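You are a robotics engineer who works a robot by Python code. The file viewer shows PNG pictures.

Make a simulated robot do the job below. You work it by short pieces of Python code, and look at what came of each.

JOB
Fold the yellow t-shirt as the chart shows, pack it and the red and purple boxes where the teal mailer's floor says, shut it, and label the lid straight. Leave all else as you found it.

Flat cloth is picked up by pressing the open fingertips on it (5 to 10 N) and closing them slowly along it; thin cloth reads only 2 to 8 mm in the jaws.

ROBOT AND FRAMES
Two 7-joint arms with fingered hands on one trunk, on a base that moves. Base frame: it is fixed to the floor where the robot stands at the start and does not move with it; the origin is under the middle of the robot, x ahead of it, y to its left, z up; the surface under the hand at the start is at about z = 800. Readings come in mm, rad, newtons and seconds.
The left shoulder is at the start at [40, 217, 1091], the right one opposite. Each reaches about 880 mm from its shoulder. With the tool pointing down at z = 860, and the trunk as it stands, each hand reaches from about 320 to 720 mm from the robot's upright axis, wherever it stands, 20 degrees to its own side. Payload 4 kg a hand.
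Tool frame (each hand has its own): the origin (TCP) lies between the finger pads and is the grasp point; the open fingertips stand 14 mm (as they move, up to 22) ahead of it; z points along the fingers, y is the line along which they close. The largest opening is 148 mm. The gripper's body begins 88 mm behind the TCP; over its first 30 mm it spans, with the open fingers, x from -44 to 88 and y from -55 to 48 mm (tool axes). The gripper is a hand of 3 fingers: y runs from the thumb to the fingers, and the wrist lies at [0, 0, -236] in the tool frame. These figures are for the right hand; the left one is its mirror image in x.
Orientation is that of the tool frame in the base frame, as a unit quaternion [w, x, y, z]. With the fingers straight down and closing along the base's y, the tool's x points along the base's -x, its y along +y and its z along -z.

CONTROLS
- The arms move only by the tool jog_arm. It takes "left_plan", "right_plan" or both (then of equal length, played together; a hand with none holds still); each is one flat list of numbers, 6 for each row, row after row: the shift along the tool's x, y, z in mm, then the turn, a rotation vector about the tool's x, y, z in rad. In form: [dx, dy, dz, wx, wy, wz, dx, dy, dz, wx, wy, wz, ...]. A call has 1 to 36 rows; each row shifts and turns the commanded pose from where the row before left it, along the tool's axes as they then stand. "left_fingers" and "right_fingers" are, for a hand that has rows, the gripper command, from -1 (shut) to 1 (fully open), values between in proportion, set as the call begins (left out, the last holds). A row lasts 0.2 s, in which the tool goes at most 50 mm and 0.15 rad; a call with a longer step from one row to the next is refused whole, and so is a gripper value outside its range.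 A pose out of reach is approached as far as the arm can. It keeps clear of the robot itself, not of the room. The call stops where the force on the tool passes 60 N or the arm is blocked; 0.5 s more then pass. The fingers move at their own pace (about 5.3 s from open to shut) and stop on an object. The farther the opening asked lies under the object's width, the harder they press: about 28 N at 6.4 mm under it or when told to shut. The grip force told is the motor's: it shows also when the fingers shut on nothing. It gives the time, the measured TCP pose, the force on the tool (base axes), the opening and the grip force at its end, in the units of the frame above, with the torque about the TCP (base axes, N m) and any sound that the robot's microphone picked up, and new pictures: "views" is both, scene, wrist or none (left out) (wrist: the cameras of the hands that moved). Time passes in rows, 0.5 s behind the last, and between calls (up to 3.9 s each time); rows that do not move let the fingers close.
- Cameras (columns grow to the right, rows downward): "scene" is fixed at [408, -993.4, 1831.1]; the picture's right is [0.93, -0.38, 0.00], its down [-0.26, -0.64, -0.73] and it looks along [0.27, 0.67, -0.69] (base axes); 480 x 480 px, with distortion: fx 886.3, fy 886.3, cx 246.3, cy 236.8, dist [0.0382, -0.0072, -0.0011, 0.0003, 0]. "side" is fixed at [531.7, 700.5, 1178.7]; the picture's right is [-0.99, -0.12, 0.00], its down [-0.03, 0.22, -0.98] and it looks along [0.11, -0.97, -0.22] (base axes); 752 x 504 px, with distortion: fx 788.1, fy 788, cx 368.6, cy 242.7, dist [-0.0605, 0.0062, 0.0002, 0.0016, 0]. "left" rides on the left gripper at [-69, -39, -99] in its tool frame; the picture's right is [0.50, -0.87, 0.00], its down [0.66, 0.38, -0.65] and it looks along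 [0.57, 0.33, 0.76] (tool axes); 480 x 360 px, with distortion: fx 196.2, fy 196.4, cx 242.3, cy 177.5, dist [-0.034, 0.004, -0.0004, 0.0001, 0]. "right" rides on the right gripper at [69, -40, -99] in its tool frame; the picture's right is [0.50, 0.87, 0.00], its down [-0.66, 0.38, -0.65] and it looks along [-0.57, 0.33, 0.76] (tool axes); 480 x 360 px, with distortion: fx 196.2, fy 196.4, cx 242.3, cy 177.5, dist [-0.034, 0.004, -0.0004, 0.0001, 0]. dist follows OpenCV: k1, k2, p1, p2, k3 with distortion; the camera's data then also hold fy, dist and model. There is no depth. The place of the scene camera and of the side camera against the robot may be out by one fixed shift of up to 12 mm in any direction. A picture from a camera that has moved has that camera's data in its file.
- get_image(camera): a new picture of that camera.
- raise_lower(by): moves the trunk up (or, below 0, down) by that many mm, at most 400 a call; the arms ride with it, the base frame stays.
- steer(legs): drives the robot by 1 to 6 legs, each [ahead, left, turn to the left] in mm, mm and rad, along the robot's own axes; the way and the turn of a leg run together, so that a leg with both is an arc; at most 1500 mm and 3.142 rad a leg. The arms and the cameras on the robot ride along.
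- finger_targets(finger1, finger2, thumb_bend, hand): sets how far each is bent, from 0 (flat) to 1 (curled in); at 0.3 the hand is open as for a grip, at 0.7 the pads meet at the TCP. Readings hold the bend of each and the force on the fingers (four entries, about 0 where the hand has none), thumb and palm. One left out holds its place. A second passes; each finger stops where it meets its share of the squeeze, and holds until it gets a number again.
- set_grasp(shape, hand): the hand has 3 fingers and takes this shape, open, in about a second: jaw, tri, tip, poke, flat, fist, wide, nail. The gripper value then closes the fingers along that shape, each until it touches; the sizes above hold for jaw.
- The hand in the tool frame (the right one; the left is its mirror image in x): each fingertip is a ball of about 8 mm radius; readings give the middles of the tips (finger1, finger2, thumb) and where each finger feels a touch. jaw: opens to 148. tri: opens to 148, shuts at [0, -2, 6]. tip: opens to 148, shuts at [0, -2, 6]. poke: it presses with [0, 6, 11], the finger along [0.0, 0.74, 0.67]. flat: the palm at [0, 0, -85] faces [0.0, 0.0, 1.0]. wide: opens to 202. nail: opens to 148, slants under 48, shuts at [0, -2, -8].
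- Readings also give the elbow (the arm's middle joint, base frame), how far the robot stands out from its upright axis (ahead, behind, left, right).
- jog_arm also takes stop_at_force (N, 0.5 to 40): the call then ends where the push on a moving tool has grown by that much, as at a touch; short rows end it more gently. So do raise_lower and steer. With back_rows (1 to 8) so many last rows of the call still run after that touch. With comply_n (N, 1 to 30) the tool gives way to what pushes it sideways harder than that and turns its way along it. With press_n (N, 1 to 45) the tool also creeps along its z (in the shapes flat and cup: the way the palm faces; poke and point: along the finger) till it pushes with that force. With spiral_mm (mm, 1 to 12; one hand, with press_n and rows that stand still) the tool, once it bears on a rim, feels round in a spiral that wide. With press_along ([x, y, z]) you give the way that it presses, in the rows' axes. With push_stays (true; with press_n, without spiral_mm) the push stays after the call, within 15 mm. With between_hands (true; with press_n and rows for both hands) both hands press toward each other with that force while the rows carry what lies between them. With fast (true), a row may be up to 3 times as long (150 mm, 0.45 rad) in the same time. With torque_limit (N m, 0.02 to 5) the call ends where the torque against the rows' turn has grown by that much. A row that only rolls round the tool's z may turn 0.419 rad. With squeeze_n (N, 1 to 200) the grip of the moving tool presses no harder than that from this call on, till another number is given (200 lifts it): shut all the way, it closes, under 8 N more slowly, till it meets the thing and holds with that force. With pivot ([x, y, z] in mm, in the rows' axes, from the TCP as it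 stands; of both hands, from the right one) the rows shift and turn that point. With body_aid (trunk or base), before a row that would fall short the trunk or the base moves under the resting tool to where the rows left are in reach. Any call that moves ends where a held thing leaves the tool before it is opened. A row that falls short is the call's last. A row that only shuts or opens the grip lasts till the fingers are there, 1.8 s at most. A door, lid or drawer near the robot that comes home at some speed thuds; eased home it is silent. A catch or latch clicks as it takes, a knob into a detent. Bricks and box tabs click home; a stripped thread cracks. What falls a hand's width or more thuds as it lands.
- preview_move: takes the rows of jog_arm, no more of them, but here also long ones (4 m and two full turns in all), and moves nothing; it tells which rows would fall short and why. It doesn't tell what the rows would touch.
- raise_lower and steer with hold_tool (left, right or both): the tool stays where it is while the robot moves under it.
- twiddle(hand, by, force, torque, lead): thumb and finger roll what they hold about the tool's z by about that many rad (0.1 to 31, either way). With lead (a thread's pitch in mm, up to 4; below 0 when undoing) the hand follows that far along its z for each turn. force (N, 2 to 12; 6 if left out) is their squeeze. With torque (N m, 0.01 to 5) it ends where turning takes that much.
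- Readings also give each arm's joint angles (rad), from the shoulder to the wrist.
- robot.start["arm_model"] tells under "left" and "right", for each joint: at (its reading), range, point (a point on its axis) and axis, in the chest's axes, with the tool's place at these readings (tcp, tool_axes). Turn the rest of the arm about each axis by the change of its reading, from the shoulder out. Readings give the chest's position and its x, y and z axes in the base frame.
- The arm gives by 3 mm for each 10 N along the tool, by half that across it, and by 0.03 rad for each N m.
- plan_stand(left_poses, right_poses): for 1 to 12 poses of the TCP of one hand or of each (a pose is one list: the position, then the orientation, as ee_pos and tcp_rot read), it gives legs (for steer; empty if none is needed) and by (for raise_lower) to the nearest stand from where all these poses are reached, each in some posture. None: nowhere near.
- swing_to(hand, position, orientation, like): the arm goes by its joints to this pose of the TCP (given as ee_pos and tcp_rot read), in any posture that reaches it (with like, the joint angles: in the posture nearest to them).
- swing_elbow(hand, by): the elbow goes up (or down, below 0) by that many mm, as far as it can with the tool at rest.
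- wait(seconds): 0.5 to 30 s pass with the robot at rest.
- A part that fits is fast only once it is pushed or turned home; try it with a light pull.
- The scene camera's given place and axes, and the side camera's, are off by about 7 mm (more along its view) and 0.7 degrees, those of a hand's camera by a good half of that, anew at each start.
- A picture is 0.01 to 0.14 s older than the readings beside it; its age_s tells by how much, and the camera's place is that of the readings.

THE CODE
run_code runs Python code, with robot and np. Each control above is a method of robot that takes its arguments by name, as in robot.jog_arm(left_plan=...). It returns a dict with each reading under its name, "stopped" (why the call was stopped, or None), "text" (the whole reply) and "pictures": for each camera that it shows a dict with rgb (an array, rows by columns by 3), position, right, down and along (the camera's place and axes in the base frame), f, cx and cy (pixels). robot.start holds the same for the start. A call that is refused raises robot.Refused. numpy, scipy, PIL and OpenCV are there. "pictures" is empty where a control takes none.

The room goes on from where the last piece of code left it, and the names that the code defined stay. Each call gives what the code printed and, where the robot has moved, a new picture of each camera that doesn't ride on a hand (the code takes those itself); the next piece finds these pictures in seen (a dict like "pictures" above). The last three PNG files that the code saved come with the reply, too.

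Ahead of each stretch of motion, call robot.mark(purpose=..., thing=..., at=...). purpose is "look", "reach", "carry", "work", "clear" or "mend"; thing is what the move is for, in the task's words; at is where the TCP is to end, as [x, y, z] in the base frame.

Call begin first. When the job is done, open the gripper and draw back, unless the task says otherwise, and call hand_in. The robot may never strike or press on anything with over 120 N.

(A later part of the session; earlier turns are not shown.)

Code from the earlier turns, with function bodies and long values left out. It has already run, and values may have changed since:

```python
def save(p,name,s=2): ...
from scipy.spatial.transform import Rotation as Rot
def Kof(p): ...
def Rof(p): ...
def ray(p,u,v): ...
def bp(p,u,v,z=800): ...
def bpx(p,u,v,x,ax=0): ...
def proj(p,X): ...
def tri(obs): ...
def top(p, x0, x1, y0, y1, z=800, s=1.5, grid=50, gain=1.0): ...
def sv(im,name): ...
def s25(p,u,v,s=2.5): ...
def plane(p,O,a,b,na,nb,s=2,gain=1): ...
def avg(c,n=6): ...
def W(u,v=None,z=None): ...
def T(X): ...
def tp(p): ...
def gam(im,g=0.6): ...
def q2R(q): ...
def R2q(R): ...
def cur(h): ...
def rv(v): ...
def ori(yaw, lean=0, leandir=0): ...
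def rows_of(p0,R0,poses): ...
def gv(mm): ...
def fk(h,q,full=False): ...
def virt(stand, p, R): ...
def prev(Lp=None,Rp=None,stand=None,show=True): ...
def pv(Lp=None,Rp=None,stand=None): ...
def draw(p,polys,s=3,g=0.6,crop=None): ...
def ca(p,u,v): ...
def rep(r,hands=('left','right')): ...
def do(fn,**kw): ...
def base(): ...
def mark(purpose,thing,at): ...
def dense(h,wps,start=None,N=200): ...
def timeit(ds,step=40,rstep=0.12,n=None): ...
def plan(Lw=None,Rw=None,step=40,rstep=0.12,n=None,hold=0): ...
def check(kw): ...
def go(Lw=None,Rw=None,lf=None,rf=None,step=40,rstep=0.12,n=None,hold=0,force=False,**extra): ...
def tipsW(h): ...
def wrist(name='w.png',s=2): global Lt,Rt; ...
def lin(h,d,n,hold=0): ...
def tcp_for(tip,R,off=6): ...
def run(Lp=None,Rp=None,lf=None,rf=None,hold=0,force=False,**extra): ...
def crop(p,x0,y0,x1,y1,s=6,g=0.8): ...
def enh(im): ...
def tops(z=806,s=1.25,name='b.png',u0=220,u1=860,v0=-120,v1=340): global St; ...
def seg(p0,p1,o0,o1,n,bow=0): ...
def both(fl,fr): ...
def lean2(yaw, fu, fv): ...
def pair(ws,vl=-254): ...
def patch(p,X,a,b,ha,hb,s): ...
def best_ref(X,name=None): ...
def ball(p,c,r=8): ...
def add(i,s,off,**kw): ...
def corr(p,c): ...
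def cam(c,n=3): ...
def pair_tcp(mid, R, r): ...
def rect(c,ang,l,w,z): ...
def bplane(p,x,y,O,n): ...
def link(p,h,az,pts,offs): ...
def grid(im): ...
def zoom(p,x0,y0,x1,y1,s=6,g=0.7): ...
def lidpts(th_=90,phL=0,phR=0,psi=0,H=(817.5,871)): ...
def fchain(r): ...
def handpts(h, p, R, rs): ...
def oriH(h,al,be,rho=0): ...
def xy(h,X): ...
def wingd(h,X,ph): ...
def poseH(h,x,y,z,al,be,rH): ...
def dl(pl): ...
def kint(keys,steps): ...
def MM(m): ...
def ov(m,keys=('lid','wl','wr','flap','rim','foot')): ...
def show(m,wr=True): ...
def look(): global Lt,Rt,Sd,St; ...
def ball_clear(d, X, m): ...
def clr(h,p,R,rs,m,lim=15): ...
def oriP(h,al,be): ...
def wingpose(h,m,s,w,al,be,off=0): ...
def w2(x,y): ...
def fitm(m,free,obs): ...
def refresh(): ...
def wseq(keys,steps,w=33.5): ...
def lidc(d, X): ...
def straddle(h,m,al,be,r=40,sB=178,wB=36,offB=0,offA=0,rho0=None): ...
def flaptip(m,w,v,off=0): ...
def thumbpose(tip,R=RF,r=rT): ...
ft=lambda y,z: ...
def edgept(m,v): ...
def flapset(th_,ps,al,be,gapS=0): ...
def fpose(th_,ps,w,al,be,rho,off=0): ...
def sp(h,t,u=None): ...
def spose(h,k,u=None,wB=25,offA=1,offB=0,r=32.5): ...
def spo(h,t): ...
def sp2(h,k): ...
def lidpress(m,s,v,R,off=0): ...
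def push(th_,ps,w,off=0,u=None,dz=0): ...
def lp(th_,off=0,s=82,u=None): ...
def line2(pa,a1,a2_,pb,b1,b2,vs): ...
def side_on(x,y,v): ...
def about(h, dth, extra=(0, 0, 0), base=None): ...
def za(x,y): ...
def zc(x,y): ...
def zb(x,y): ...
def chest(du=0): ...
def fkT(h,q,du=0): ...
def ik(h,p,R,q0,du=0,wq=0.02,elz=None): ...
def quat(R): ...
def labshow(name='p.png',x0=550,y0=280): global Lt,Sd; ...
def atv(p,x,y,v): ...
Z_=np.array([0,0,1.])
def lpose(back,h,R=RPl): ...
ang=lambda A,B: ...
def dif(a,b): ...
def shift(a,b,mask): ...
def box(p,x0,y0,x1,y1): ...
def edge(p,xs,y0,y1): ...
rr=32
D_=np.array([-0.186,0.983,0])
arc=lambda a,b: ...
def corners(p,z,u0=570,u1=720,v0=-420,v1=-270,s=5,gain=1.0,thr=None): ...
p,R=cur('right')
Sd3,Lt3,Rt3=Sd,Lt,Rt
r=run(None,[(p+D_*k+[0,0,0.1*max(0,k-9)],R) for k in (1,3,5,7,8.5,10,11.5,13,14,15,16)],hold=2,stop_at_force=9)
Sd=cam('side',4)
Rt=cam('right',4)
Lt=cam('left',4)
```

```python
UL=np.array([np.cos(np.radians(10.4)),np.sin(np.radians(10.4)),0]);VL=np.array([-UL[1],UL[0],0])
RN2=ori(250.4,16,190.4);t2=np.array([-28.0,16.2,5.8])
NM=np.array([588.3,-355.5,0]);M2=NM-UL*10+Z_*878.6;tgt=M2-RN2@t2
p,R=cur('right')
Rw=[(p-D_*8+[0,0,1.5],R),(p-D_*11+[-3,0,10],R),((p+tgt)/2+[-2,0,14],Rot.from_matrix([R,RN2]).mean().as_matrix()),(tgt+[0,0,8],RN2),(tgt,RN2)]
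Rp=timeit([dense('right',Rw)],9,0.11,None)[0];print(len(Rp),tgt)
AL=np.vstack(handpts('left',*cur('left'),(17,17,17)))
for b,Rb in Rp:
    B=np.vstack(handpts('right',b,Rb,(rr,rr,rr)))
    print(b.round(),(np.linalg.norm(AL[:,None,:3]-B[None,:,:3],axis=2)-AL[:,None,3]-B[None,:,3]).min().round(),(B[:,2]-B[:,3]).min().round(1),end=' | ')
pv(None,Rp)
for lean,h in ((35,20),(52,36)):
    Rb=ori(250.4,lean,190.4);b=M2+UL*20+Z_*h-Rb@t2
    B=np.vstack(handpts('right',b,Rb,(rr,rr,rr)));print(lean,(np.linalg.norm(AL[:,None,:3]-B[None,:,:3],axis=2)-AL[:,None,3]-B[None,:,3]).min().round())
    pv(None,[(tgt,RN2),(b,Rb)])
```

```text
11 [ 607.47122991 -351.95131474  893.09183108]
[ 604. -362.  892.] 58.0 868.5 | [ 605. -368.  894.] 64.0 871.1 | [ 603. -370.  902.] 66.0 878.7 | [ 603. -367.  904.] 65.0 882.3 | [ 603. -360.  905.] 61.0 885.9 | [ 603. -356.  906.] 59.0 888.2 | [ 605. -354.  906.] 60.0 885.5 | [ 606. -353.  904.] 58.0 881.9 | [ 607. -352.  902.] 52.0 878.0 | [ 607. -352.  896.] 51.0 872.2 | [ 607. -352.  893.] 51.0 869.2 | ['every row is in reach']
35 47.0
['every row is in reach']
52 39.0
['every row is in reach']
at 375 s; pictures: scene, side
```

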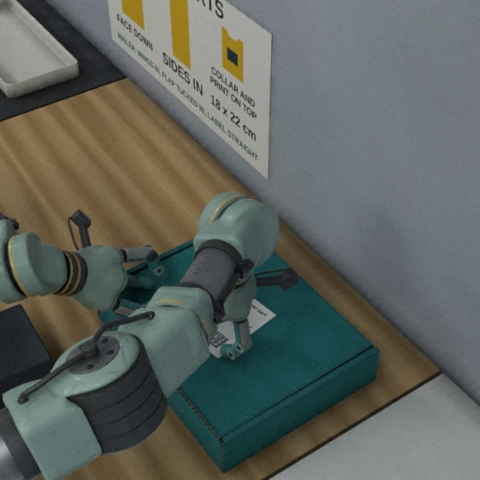

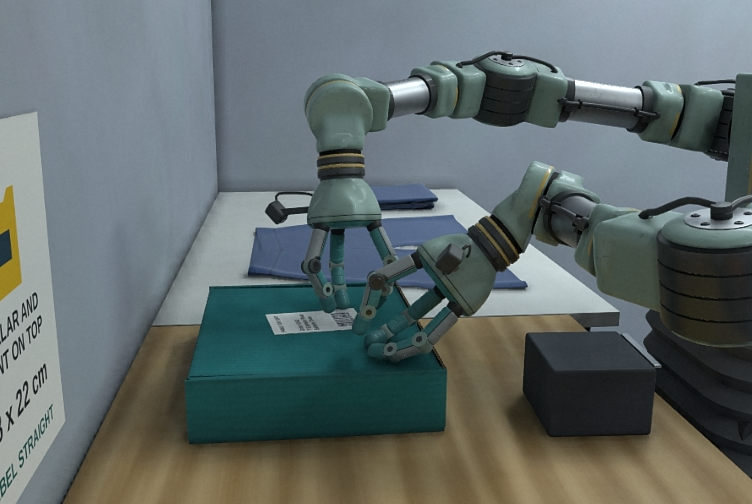

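```python
Rp=[(a+Z_*1.0*min(1,i/4),b) for i,(a,b) in enumerate(Rp)]
mark('mend','label',Rp[-1][0])
r=run(None,Rp,hold=1)
print(tipsW('right'),r['right_finger forces'],r.get('right_touch'))
Sd=cam('side',4);Rt=cam('right',4);Lt=cam('left',4)
sv(np.hstack([top(Rt,550,720,-420,-270,869,4,gain=1.8),top(Lt,550,720,-420,-270,869,4,gain=1.0),zoom(Lt,250,160,370,296,s=5)]),'p.png')
```

```text
t 378.8 stopped None
left p [ 584.8 -231.4  886.7] z [ 0.79  0.03 -0.61] y [-0.61 -0.03 -0.79] F [-1.9  1.7  9.1] w 17.8 gf 0.0 ff [6.6, 2.9, 0.0, 0.0, 0.1, 0.0] elb [ 341.   35. 1026.]
right p [ 608.  -348.9  894.6] z [ 0.27  0.06 -0.96] y [-0.32 -0.94 -0.15] F [-0.7 -0.7  0.5] w 48.3 gf 0.1 ff [0.0, 0.0, 0.0, 0.1, 0.0, 0.0] elb [ 360. -568. 1181.]
  > left_still pressing with: 10
  > left_touch: [[-18.5, 14.9, 10.9], [17.7, 15.3, 10.8], -]
  > right joints allow a turn about the tool's z of: [3.665, -2.269]
[[ 629.12493799 -372.48365965  892.51363156]
 [ 579.23560047 -353.83592598  880.91337163]
 [ 619.9705027  -318.5623416   893.57559833]] [0.0, 0.0, 0.0, 0.1, 0.0, 0.0] None
at 379 s; pictures: scene, side, p.png
```

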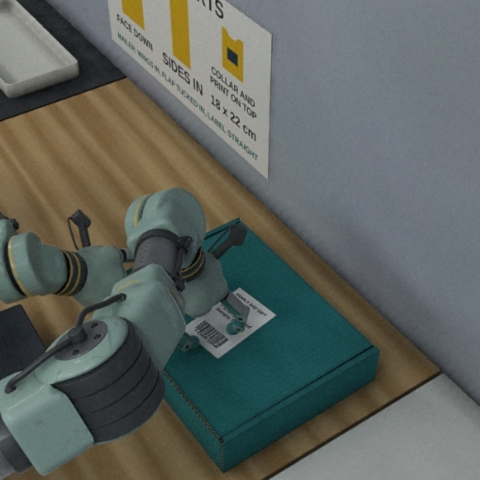

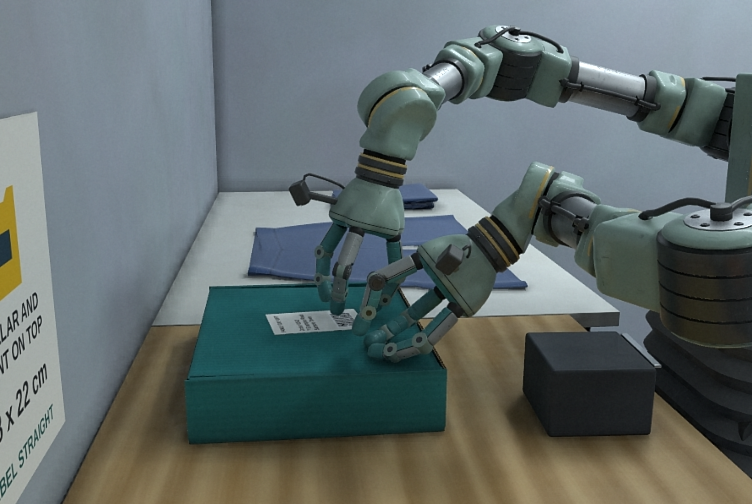

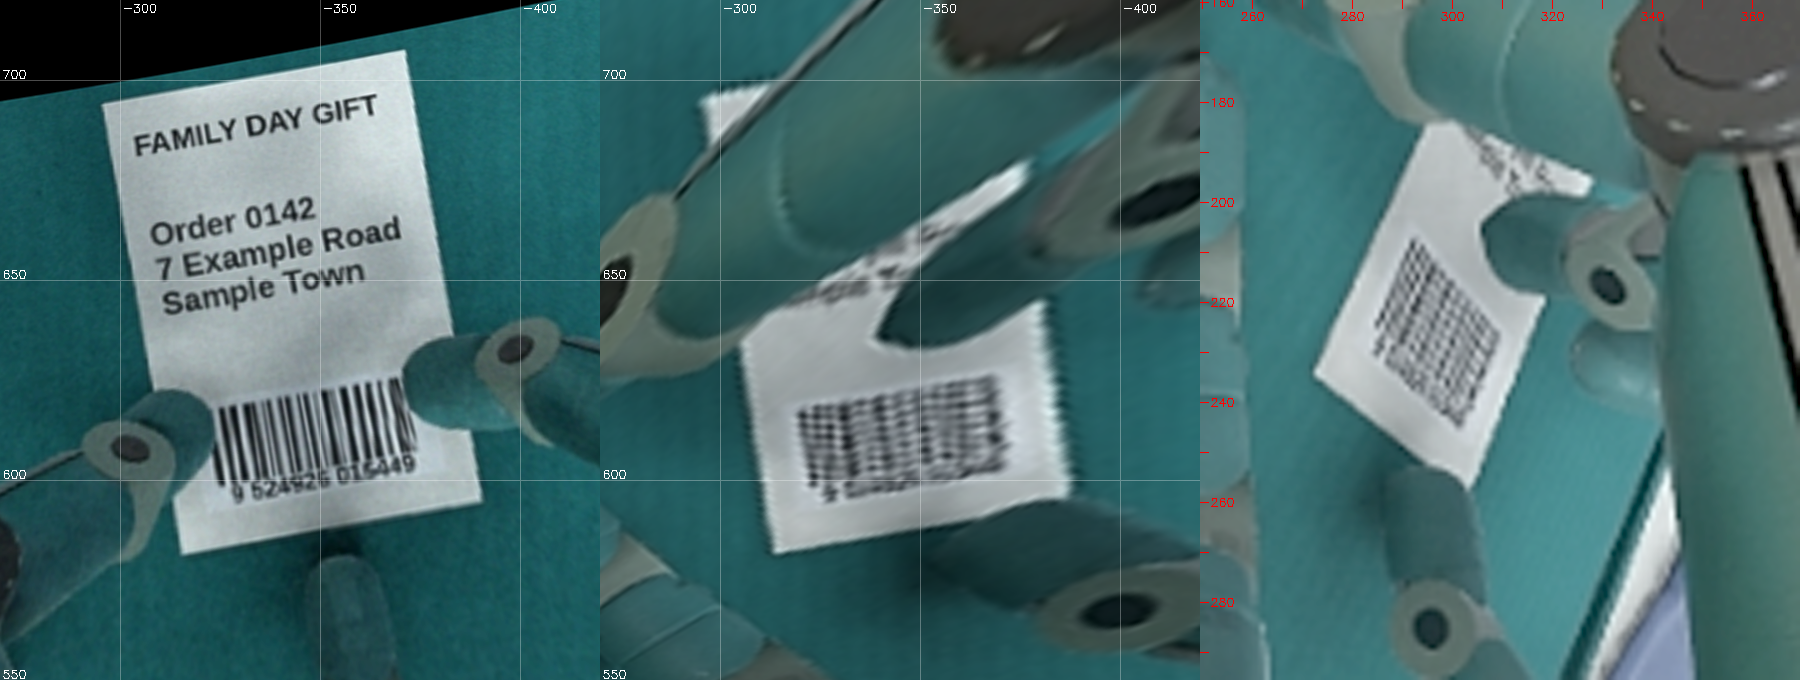

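```python
p,R=cur('right')
r=run(None,[(p+[0,-0.3,-2],R),(p+[0,-0.6,-3.5],R),(p+[0,-0.8,-4.4],R)],hold=1)
print(r['right_finger forces'],r.get('right_touch'),r['right_finger forces'][1])
if r['right_finger forces'][1]<1.5:
    p,R=cur('right')
    r=run(None,[(p+[0,0,-0.5],R),(p+[0,0,-1.0],R)],hold=1)
    print(r['right_finger forces'],r.get('right_touch'))
```

```text
t 380.2 stopped None
left p [ 584.6 -230.6  886.4] z [ 0.79  0.03 -0.61] y [-0.61 -0.03 -0.79] F [-2.4  2.1 10.3] w 18.2 gf 0.1 ff [7.6, 2.8, 0.0, 0.0, 0.1, 0.0] elb [ 341.   35. 1025.]
right p [ 607.8 -350.2  890.6] z [ 0.27  0.06 -0.96] y [-0.32 -0.94 -0.15] F [-0.7 -1.2  0.6] w 48.3 gf 0.1 ff [0.1, 0.1, 0.1, 0.0, 0.0, 0.0] elb [ 360. -569. 1178.]
  > left_still pressing with: 10
  > left_touch: [[-17.0, 14.9, 10.7], [16.3, 15.0, 10.6], -]
  > right joints allow a turn about the tool's z of: [3.665, -2.269]
[0.1, 0.1, 0.1, 0.0, 0.0, 0.0] None 0.1
t 381.1 stopped None
left p [ 584.8 -231.   886.6] z [ 0.79  0.03 -0.61] y [-0.61 -0.03 -0.8 ] F [-1.7  2.5  9.7] w 17.6 gf 0.0 ff [6.0, 3.9, 0.1, 0.1, 0.1, 0.1] elb [ 341.   35. 1025.]
right p [ 607.8 -349.7  889.9] z [ 0.27  0.06 -0.96] y [-0.32 -0.94 -0.14] F [-0.8 -0.8  1.7] w 48.3 gf 0.0 ff [0.1, 1.4, 0.0, 0.1, 0.0, 0.0] elb [ 361. -568. 1178.]
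  > left_still pressing with: 10
  > left_touch: [[-17.4, 14.6, 10.9], [15.2, 14.7, 11.9], -]
  > right_touch: [-, [-24.9, 19.5, 15.1], -]
  > right joints allow a turn about the tool's z of: [3.665, -2.443]
[0.1, 1.4, 0.0, 0.1, 0.0, 0.0] [None, [-24.9, 19.5, 15.1], None]
at 381 s; pictures: scene, side
```

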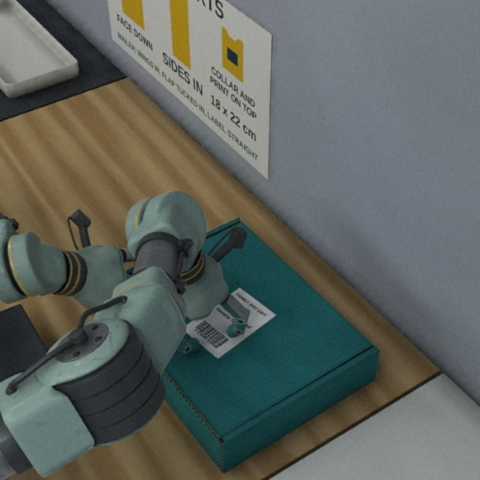

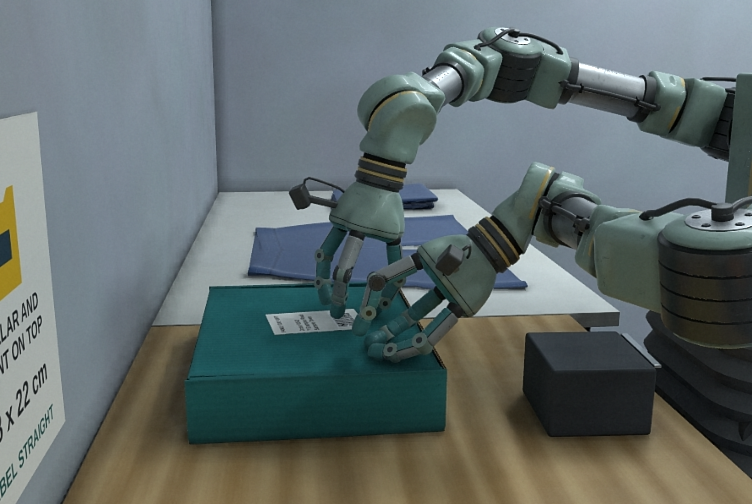

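```python
p,R=cur('right')
Sd3,Lt3,Rt3=cam('side',4),cam('left',4),cam('right',4)
r=run(None,[(p+UL*k+[0,0,-0.3],R) for k in (1,3,5,6.5,8,9,10)],hold=2)
print(tipsW('right'),r['right_finger forces'],r.get('right_touch'))
Sd=cam('side',4);Rt=cam('right',4);Lt=cam('left',4)
sv(np.hstack([zoom(Lt3,250,160,370,296,s=5),zoom(Lt,250,160,370,296,s=5),zoom(Rt,150,60,330,230,s=4,g=0.6)]),'p.png')
```

```text
t 383.5 stopped None
left p [ 585.  -230.7  886.5] z [ 0.79  0.03 -0.61] y [-0.61 -0.03 -0.8 ] F [-0.9  2.4  9.6] w 18.2 gf 0.1 ff [6.2, 3.4, 0.0, 0.1, 0.0, 0.0] elb [ 341.   35. 1025.]
right p [ 616.3 -348.5  890.5] z [ 0.26  0.06 -0.96] y [-0.32 -0.94 -0.14] F [-4.3 -2.4  4. ] w 48.8 gf 0.0 ff [0.1, 6.0, 0.1, 0.1, 0.0, 0.1] elb [ 361. -560. 1174.]
  > left_mean force: [-1.35, 2.22, 9.69]
  > left_still pressing with: 10
  > left_touch: [[-17.2, 15.2, 11.0], [16.9, 14.7, 11.2], -]
  > right_mean force: [-3.6, -2.77, 4.34]
  > right_touch: [-, [-27.9, 18.2, 15.0], -]
  > right joints allow a turn about the tool's z of: [3.665, -2.269]
[[ 637.38676885 -372.00804261  888.35174945]
 [ 585.54313774 -354.30837866  875.25290183]
 [ 628.25049158 -318.08080444  889.25807211]] [0.1, 6.0, 0.1, 0.1, 0.0, 0.1] [None, [-27.9, 18.2, 15.0], None]
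at 384 s; pictures: scene, side, p.png
```

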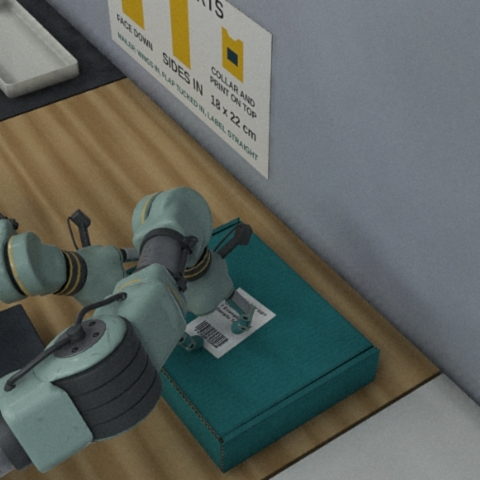

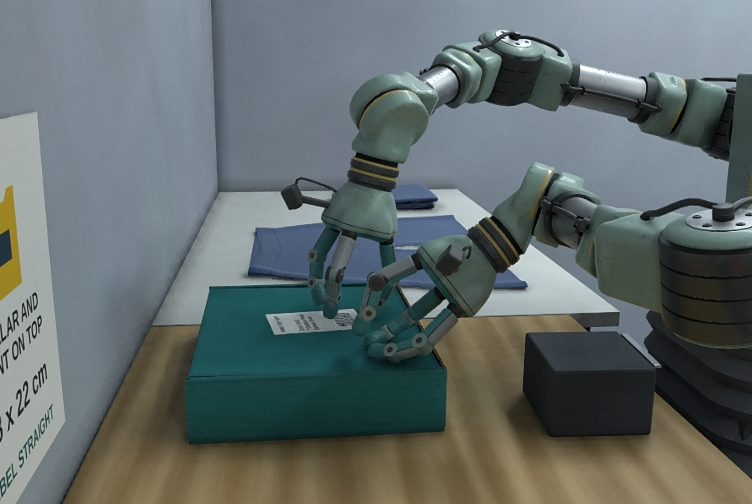

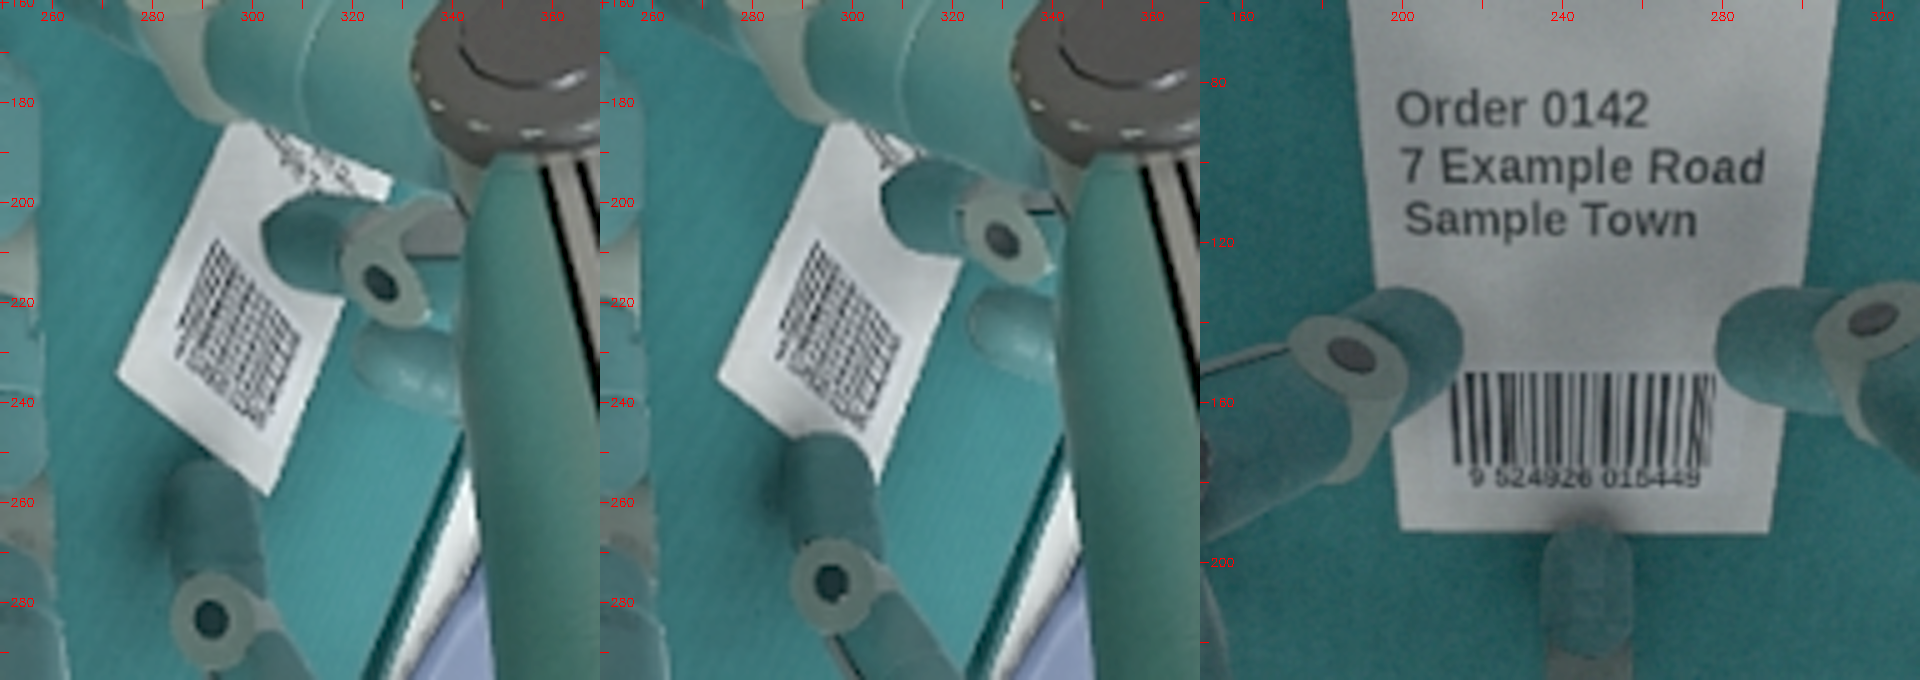

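```python
log=[]
for dz in (2.5,2.0,2.0):
    p,R=cur('right')
    r=run(None,[(p+(UL*0.45+Z_)*dz*k,R) for k in (0.35,0.7,1)],hold=2)
    log.append((cur('right')[0].round(1),r['right_mean force'],r['right_finger forces'][1],r.get('right_touch')))
    if r['right_finger forces'][1]<0.3 or r['right_finger forces'][1]>12: break
for l in log: print(l)
Sd=cam('side',4);Rt=cam('right',4);Lt=cam('left',4)
sv(np.hstack([zoom(Lt3,250,160,370,296,s=5),zoom(Lt,250,160,370,296,s=5),zoom(Rt,150,60,330,230,s=4,g=0.6)]),'p.png')
sv(np.vstack([zoom(Sd3,255,285,385,340,s=10),zoom(Sd,255,285,385,340,s=10)]),'w.png')
```

```text
t 384.8 stopped None
left p [ 585.3 -231.   886.7] z [ 0.8   0.03 -0.6 ] y [-0.6  -0.03 -0.8 ] F [-1.   2.1  9.9] w 18.2 gf 0.0 ff [6.4, 4.0, 0.0, 0.0, 0.0, 0.0] elb [ 341.   35. 1025.]
right p [ 617.1 -348.4  891.4] z [ 0.26  0.06 -0.96] y [-0.32 -0.94 -0.14] F [-4.5 -2.4  0.5] w 48.2 gf 0.1 ff [0.0, 5.4, 0.0, 0.1, 0.0, 0.1] elb [ 362. -559. 1174.]
  > left_mean force: [-1.15, 1.91, 10.06]
  > left_still pressing with: 10
  > left_touch: [[-17.3, 15.8, 10.5], [18.0, 15.7, 10.4], -]
  > right_mean force: [-3.99, -3.22, 1.14]
  > right_touch: [-, [-30.6, 16.7, 15.5], -]
  > right joints allow a turn about the tool's z of: [3.665, -2.269]
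t 386.0 stopped None
left p [ 585.7 -230.9  886.6] z [ 0.8   0.03 -0.6 ] y [-0.6  -0.03 -0.8 ] F [-0.1  1.4 10.2] w 18.2 gf 0.1 ff [6.8, 3.4, 0.0, 0.0, 0.0, 0.0] elb [ 341.   35. 1025.]
right p [ 617.8 -348.6  890.9] z [ 0.26  0.06 -0.96] y [-0.32 -0.94 -0.14] F [-4.3 -2.5 -1.9] w 48.2 gf 0.1 ff [0.0, 5.0, 0.1, 0.0, 0.1, 0.1] elb [ 362. -559. 1174.]
  > left_mean force: [-0.6, 1.76, 10.21]
  > left_still pressing with: 10
  > left_touch: [[-17.2, 14.6, 10.8], [17.6, 15.3, 10.5], -]
  > right_mean force: [-3.54, -3.43, -1.96]
  > right_touch: [-, [-30.6, 13.6, 13.4], -]
  > right joints allow a turn about the tool's z of: [3.665, -2.269]
t 387.3 stopped None
left p [ 585.9 -231.6  886.8] z [ 0.8   0.03 -0.6 ] y [-0.6  -0.03 -0.8 ] F [-0.   0.4 10.4] w 18.2 gf 0.0 ff [5.9, 4.6, 0.0, 0.0, 0.0, 0.0] elb [ 341.   35. 1025.]
right p [ 618.7 -348.4  892.7] z [ 0.26  0.06 -0.96] y [-0.32 -0.94 -0.14] F [-3.8 -2.2 -2.7] w 47.7 gf 0.0 ff [0.0, 5.2, 0.0, 0.0, 0.0, 0.1] elb [ 362. -559. 1175.]
  > left_mean force: [0.34, 1.1, 10.2]
  > left_still pressing with: 10
  > left_touch: [[-18.4, 14.8, 10.7], [18.1, 15.4, 10.9], -]
  > right_mean force: [-3.28, -3.16, -2.51]
  > right_touch: [-, [-30.5, 13.3, 14.4], -]
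  > right joints allow a turn about the tool's z of: [3.665, -2.269]
(array([ 617.1, -348.4,  891.4]), [-3.99, -3.22, 1.14], 5.4, [None, [-30.6, 16.7, 15.5], None])
(array([ 617.8, -348.6,  890.9]), [-3.54, -3.43, -1.96], 5.0, [None, [-30.6, 13.6, 13.4], None])
(array([ 618.7, -348.4,  892.7]), [-3.28, -3.16, -2.51], 5.2, [None, [-30.5, 13.3, 14.4], None])
at 387 s; pictures: scene, side, p.png, w.png
```

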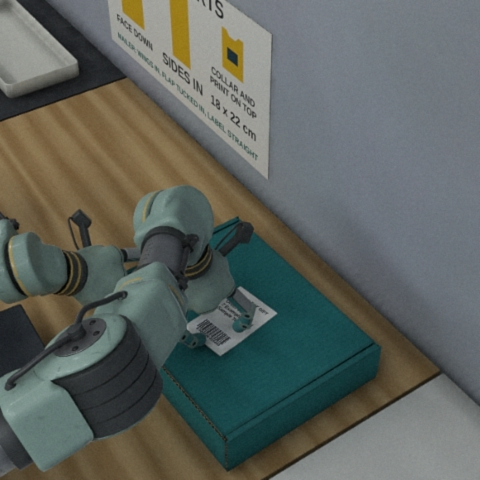

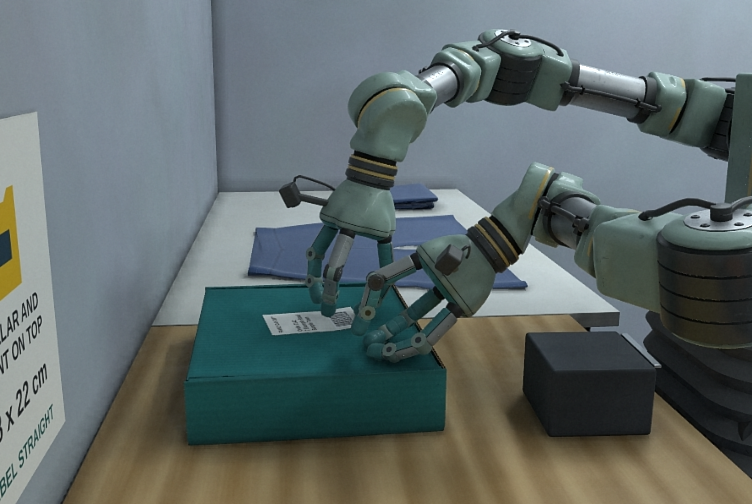

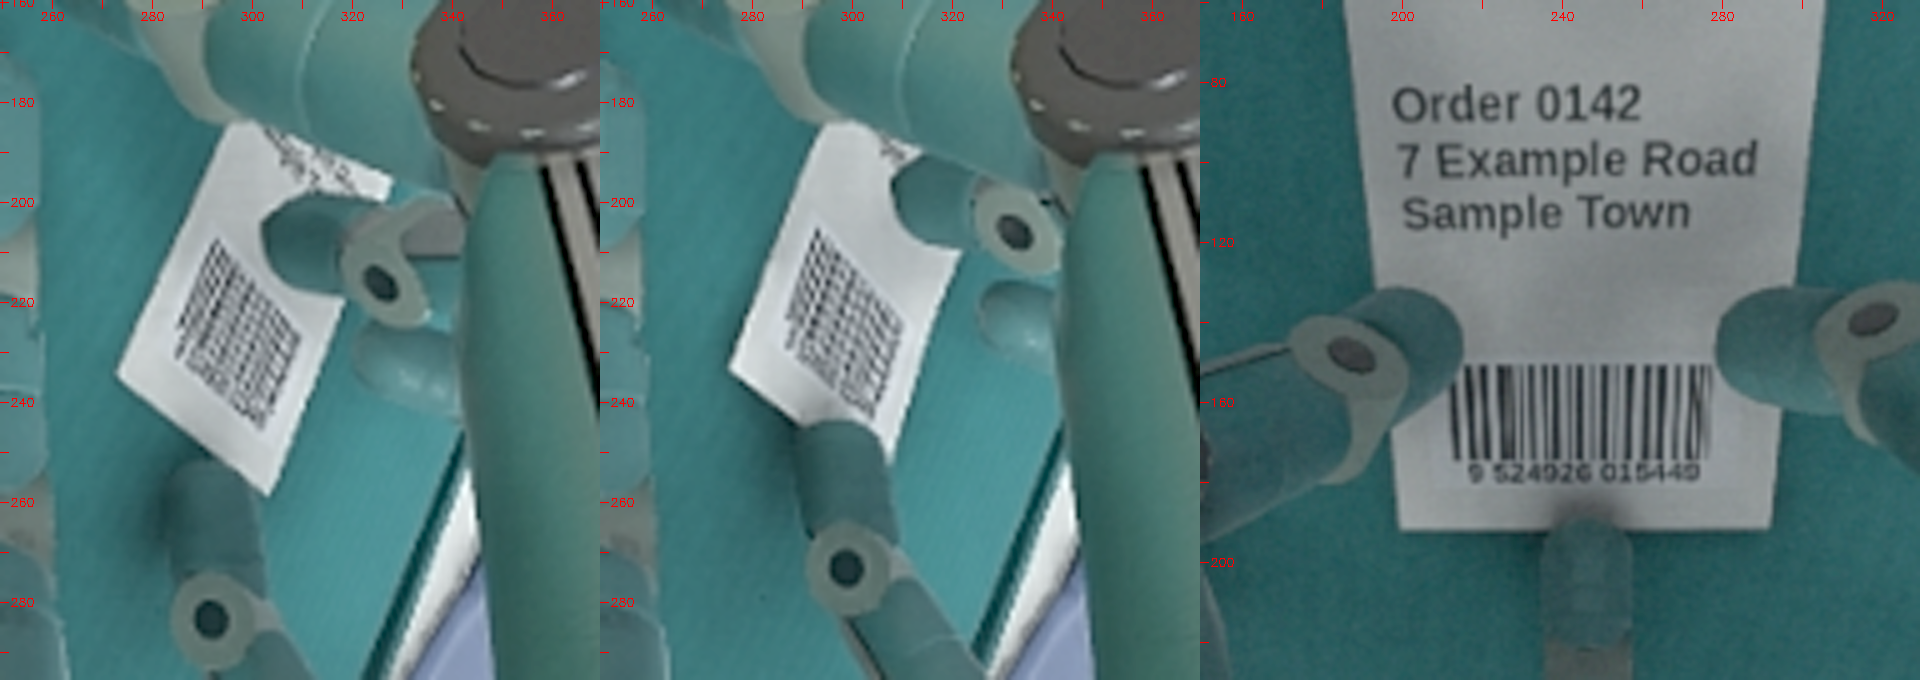

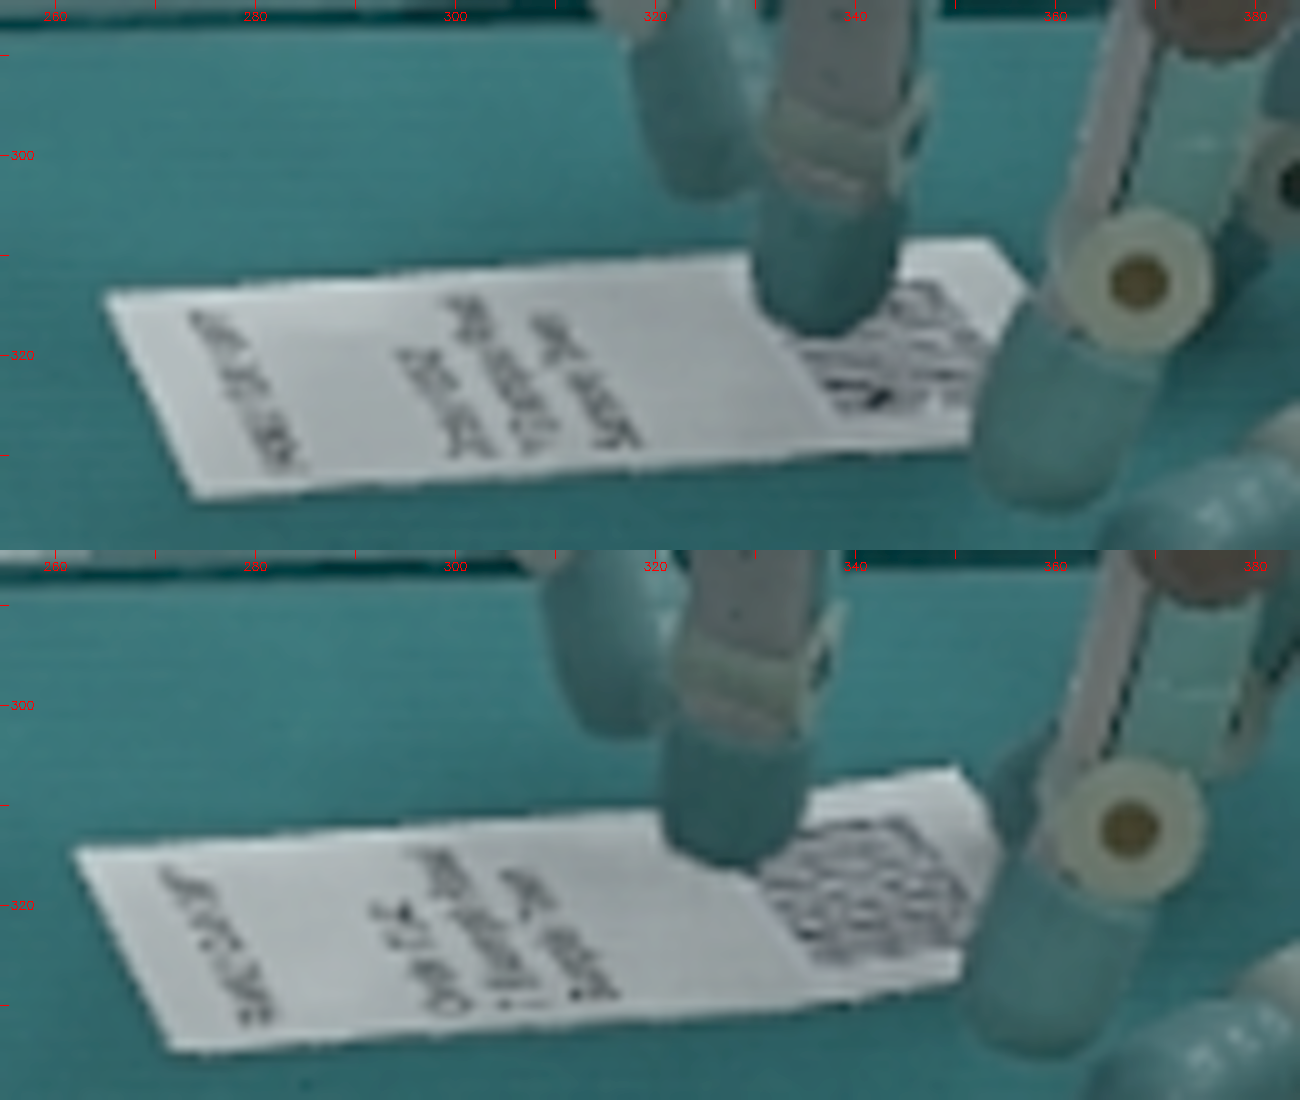

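```python
arc2=lambda a,b:UL*38*(np.cos(np.radians(a))-np.cos(np.radians(b)))+Z_*38*(np.sin(np.radians(b))-np.sin(np.radians(a)))
log=[]
for a,b in ((5,15),(15,26)):
    p,R=cur('right')
    r=run(None,[(p+arc2(a,t)+UL*0.3*(t-a)/(b-a),R) for t in np.linspace(a,b,5)[1:]],hold=2)
    log.append((cur('right')[0].round(1),r['right_mean force'],r['right_finger forces'][1],r.get('right_touch')))
    if r['right_finger forces'][1]<0.3 or r['right_finger forces'][1]>12: break
for l in log: print(l)
Sd3=Sd;Lt3=Lt
Sd=cam('side',4);Rt=cam('right',4);Lt=cam('left',4)
sv(np.hstack([zoom(Lt3,250,160,370,296,s=5),zoom(Lt,250,160,370,296,s=5),zoom(Rt,150,60,330,230,s=4,g=0.6)]),'p.png')
sv(np.vstack([zoom(Sd3,255,285,385,340,s=10),zoom(Sd,255,285,385,340,s=10)]),'w.png')
```

```text
t 388.7 stopped None
left p [ 586.1 -231.6  886.8] z [ 0.8   0.03 -0.6 ] y [-0.6  -0.03 -0.8 ] F [ 0.9  0.6 10.2] w 18.6 gf 0.1 ff [7.2, 3.0, 0.0, 0.0, 0.1, 0.0] elb [ 341.   35. 1025.]
right p [ 620.6 -348.2  900.1] z [ 0.26  0.06 -0.96] y [-0.32 -0.94 -0.14] F [-3.8 -2.3 -2. ] w 47.7 gf 0.1 ff [0.0, 5.6, 0.0, 0.1, 0.0, 0.0] elb [ 361. -557. 1178.]
  > left_mean force: [1.03, 0.76, 10.19]
  > left_still pressing with: 10
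  > left_touch: [[-17.9, 14.9, 10.9], [18.0, 16.1, 11.0], -]
  > right_mean force: [-3.58, -2.96, -2.17]
  > right_touch: [-, [-29.4, 13.3, 13.8], -]
  > right joints allow a turn about the tool's z of: [3.665, -2.269]
t 389.9 stopped None
left p [ 586.  -231.9  886.8] z [ 0.8   0.03 -0.6 ] y [-0.6  -0.03 -0.8 ] F [ 0.7  0.5 10.3] w 18.9 gf 0.0 ff [5.7, 4.4, 0.0, 0.0, 0.0, 0.0] elb [ 341.   35. 1025.]
right p [ 622.9 -347.6  906.7] z [ 0.26  0.06 -0.96] y [-0.32 -0.94 -0.14] F [-3.6 -2.5 -1.7] w 48.0 gf 0.0 ff [0.0, 9.4, 0.0, 0.0, 0.0, 0.0] elb [ 360. -555. 1181.]
  > left_mean force: [1.02, 0.77, 10.07]
  > left_still pressing with: 10
  > left_touch: [[-17.1, 16.0, 10.7], [18.7, 15.9, 10.6], -]
  > right_mean force: [-3.37, -3.42, -1.62]
  > right_touch: [-, [-28.0, 12.8, 15.1], -]
  > right joints allow a turn about the tool's z of: [4.014, -2.269]
(array([ 620.6, -348.2,  900.1]), [-3.58, -2.96, -2.17], 5.6, [None, [-29.4, 13.3, 13.8], None])
(array([ 622.9, -347.6,  906.7]), [-3.37, -3.42, -1.62], 9.4, [None, [-28.0, 12.8, 15.1], None])
at 390 s; pictures: scene, side, p.png, w.png
```

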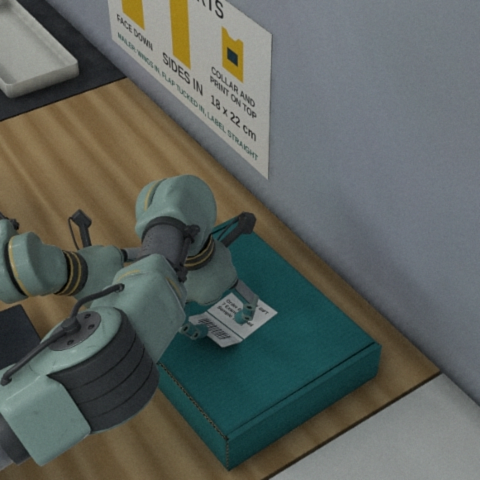

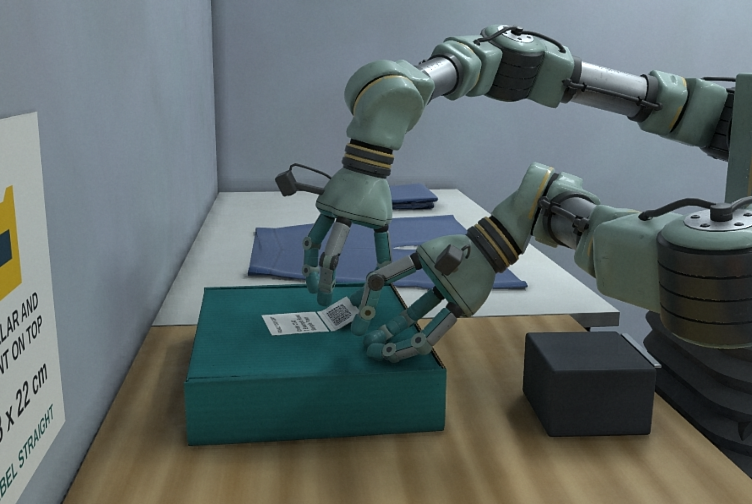

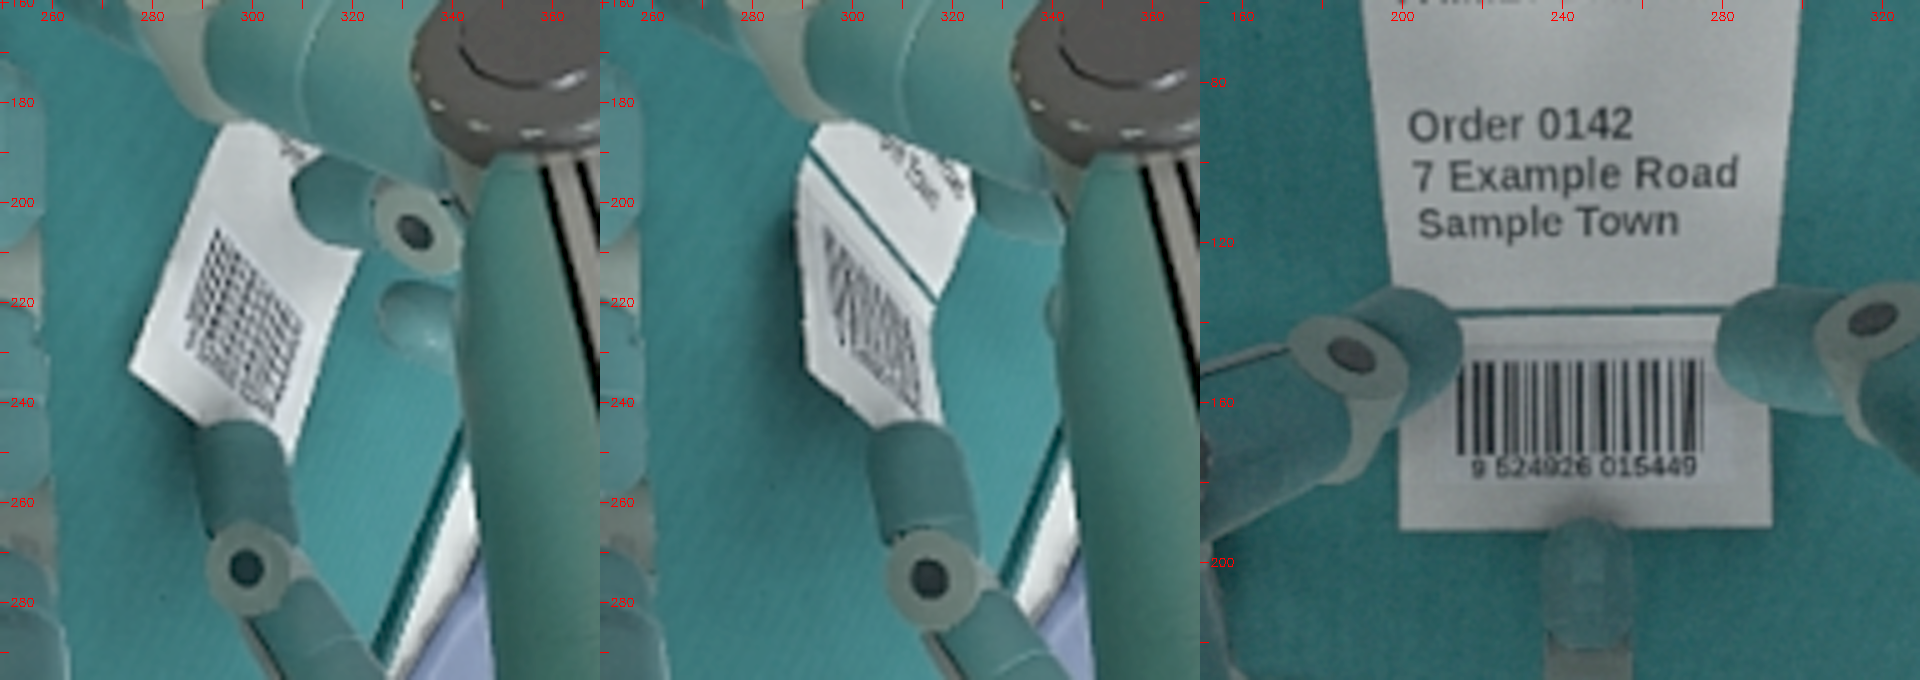

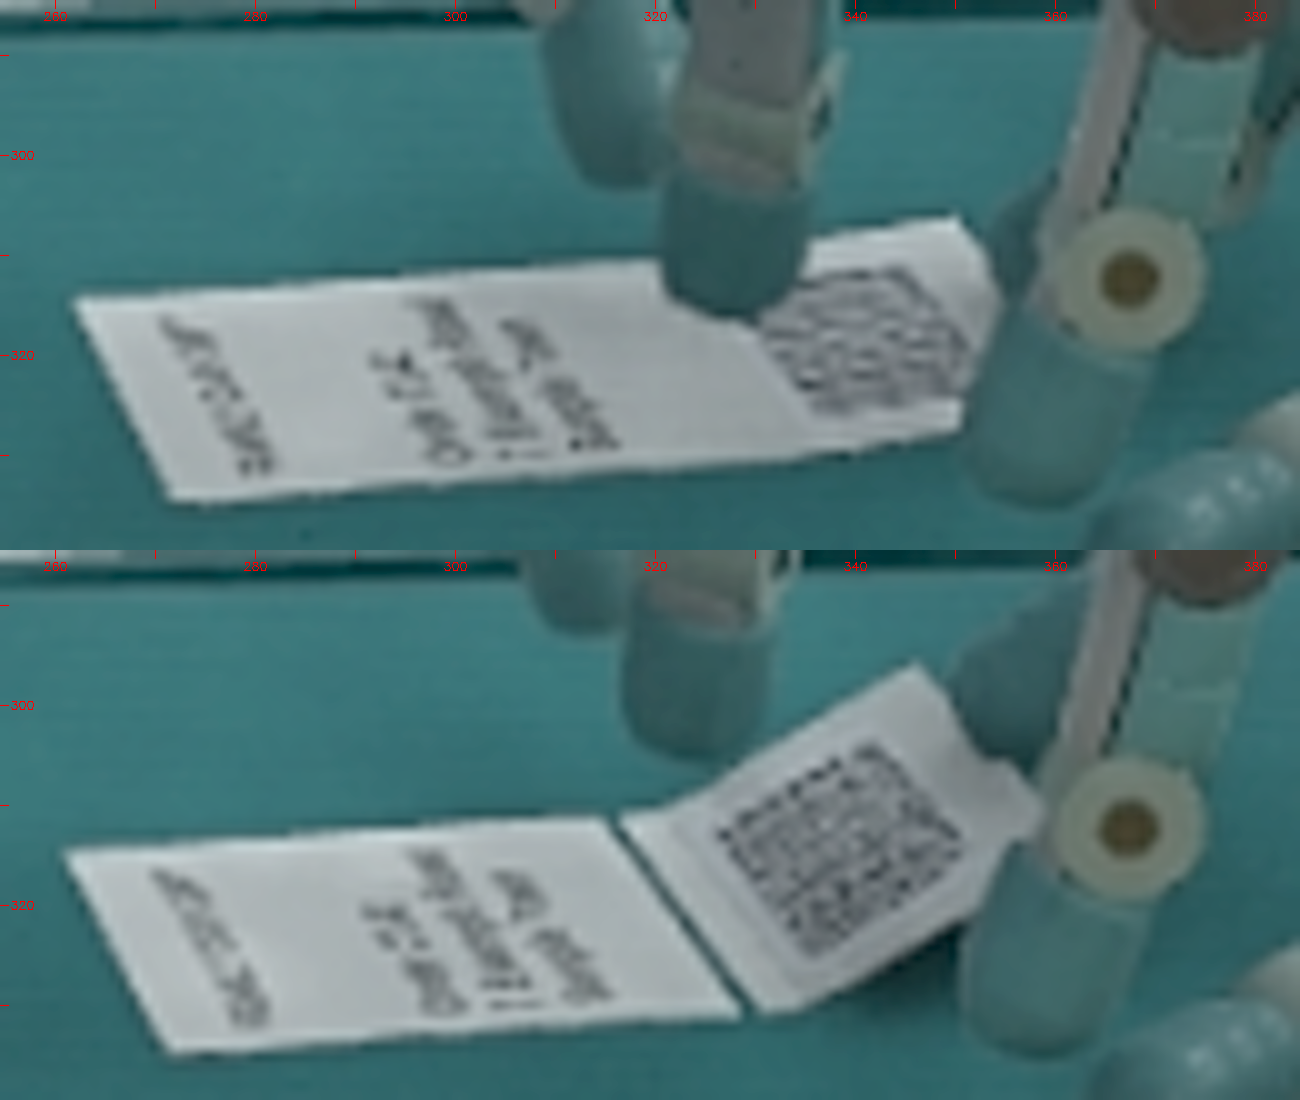

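```python
log=[]
for a,b in ((26,38),(38,50)):
    p,R=cur('right')
    r=run(None,[(p+arc2(a,t),R) for t in np.linspace(a,b,5)[1:]],hold=2)
    log.append((cur('right')[0].round(1),r['right_mean force'],r['right_finger forces'][1],r.get('right_touch')))
    if r['right_finger forces'][1]<0.3 or r['right_finger forces'][1]>14: break
for l in log: print(l)
Sd3=Sd;Lt3=Lt
Sd=cam('side',4);Rt=cam('right',4);Lt=cam('left',4)
sv(np.hstack([zoom(Lt3,250,160,370,296,s=5),zoom(Lt,250,160,370,296,s=5),zoom(Rt,150,60,330,230,s=4,g=0.6)]),'p.png')
sv(np.vstack([zoom(Sd3,255,275,385,340,s=10),zoom(Sd,255,275,385,340,s=10)]),'w.png')
```

```text
t 391.2 stopped None
left p [ 585.6 -231.7  886.9] z [ 0.8   0.03 -0.6 ] y [-0.6  -0.03 -0.8 ] F [-0.3  0.9 10.9] w 17.8 gf 0.1 ff [7.0, 3.8, 0.0, 0.0, 0.0, 0.1] elb [ 341.   35. 1025.]
right p [ 628.  -347.   914.1] z [ 0.26  0.06 -0.96] y [-0.32 -0.94 -0.14] F [-3.  -1.9 -2. ] w 48.3 gf 0.1 ff [0.0, 11.0, 0.0, 0.0, 0.0, 0.1] elb [ 361. -550. 1183.]
  > left_mean force: [0.32, 0.53, 10.47]
  > left_still pressing with: 10
  > left_touch: [[-18.3, 15.2, 10.5], [17.4, 16.2, 10.9], -]
  > right_mean force: [-2.99, -2.88, -1.52]
  > right_touch: [-, [-27.8, 12.6, 13.1], -]
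  > right joints allow a turn about the tool's z of: [3.84, -2.269]
t 393.0 stopped None
left p [ 585.8 -231.3  886.6] z [ 0.8   0.03 -0.6 ] y [-0.6  -0.03 -0.8 ] F [-0.1  0.7 10.4] w 18.6 gf 0.0 ff [6.6, 3.8, 0.0, 0.1, 0.0, 0.0] elb [ 341.   35. 1025.]
right p [ 634.6 -345.1  921.4] z [ 0.27  0.06 -0.96] y [-0.32 -0.94 -0.15] F [-0.3 -1.1 -0.1] w 47.2 gf 0.0 ff [0.1, 1.0, 0.0, 0.1, 0.1, 0.0] elb [ 361. -545. 1184.]
  > left_mean force: [-0.07, 1.08, 10.29]
  > left_still pressing with: 10
  > left_touch: [[-18.3, 14.3, 11.3], [16.9, 14.2, 11.5], -]
  > right_mean force: [-0.24, -1.77, 0.21]
  > right_touch: [-, [-24.7, 11.7, 14.5], -]
  > right joints allow a turn about the tool's z of: [3.84, -2.094]
(array([ 628. , -347. ,  914.1]), [-2.99, -2.88, -1.52], 11.0, [None, [-27.8, 12.6, 13.1], None])
(array([ 634.6, -345.1,  921.4]), [-0.24, -1.77, 0.21], 1.0, [None, [-24.7, 11.7, 14.5], None])
at 393 s; pictures: scene, side, p.png, w.png
```

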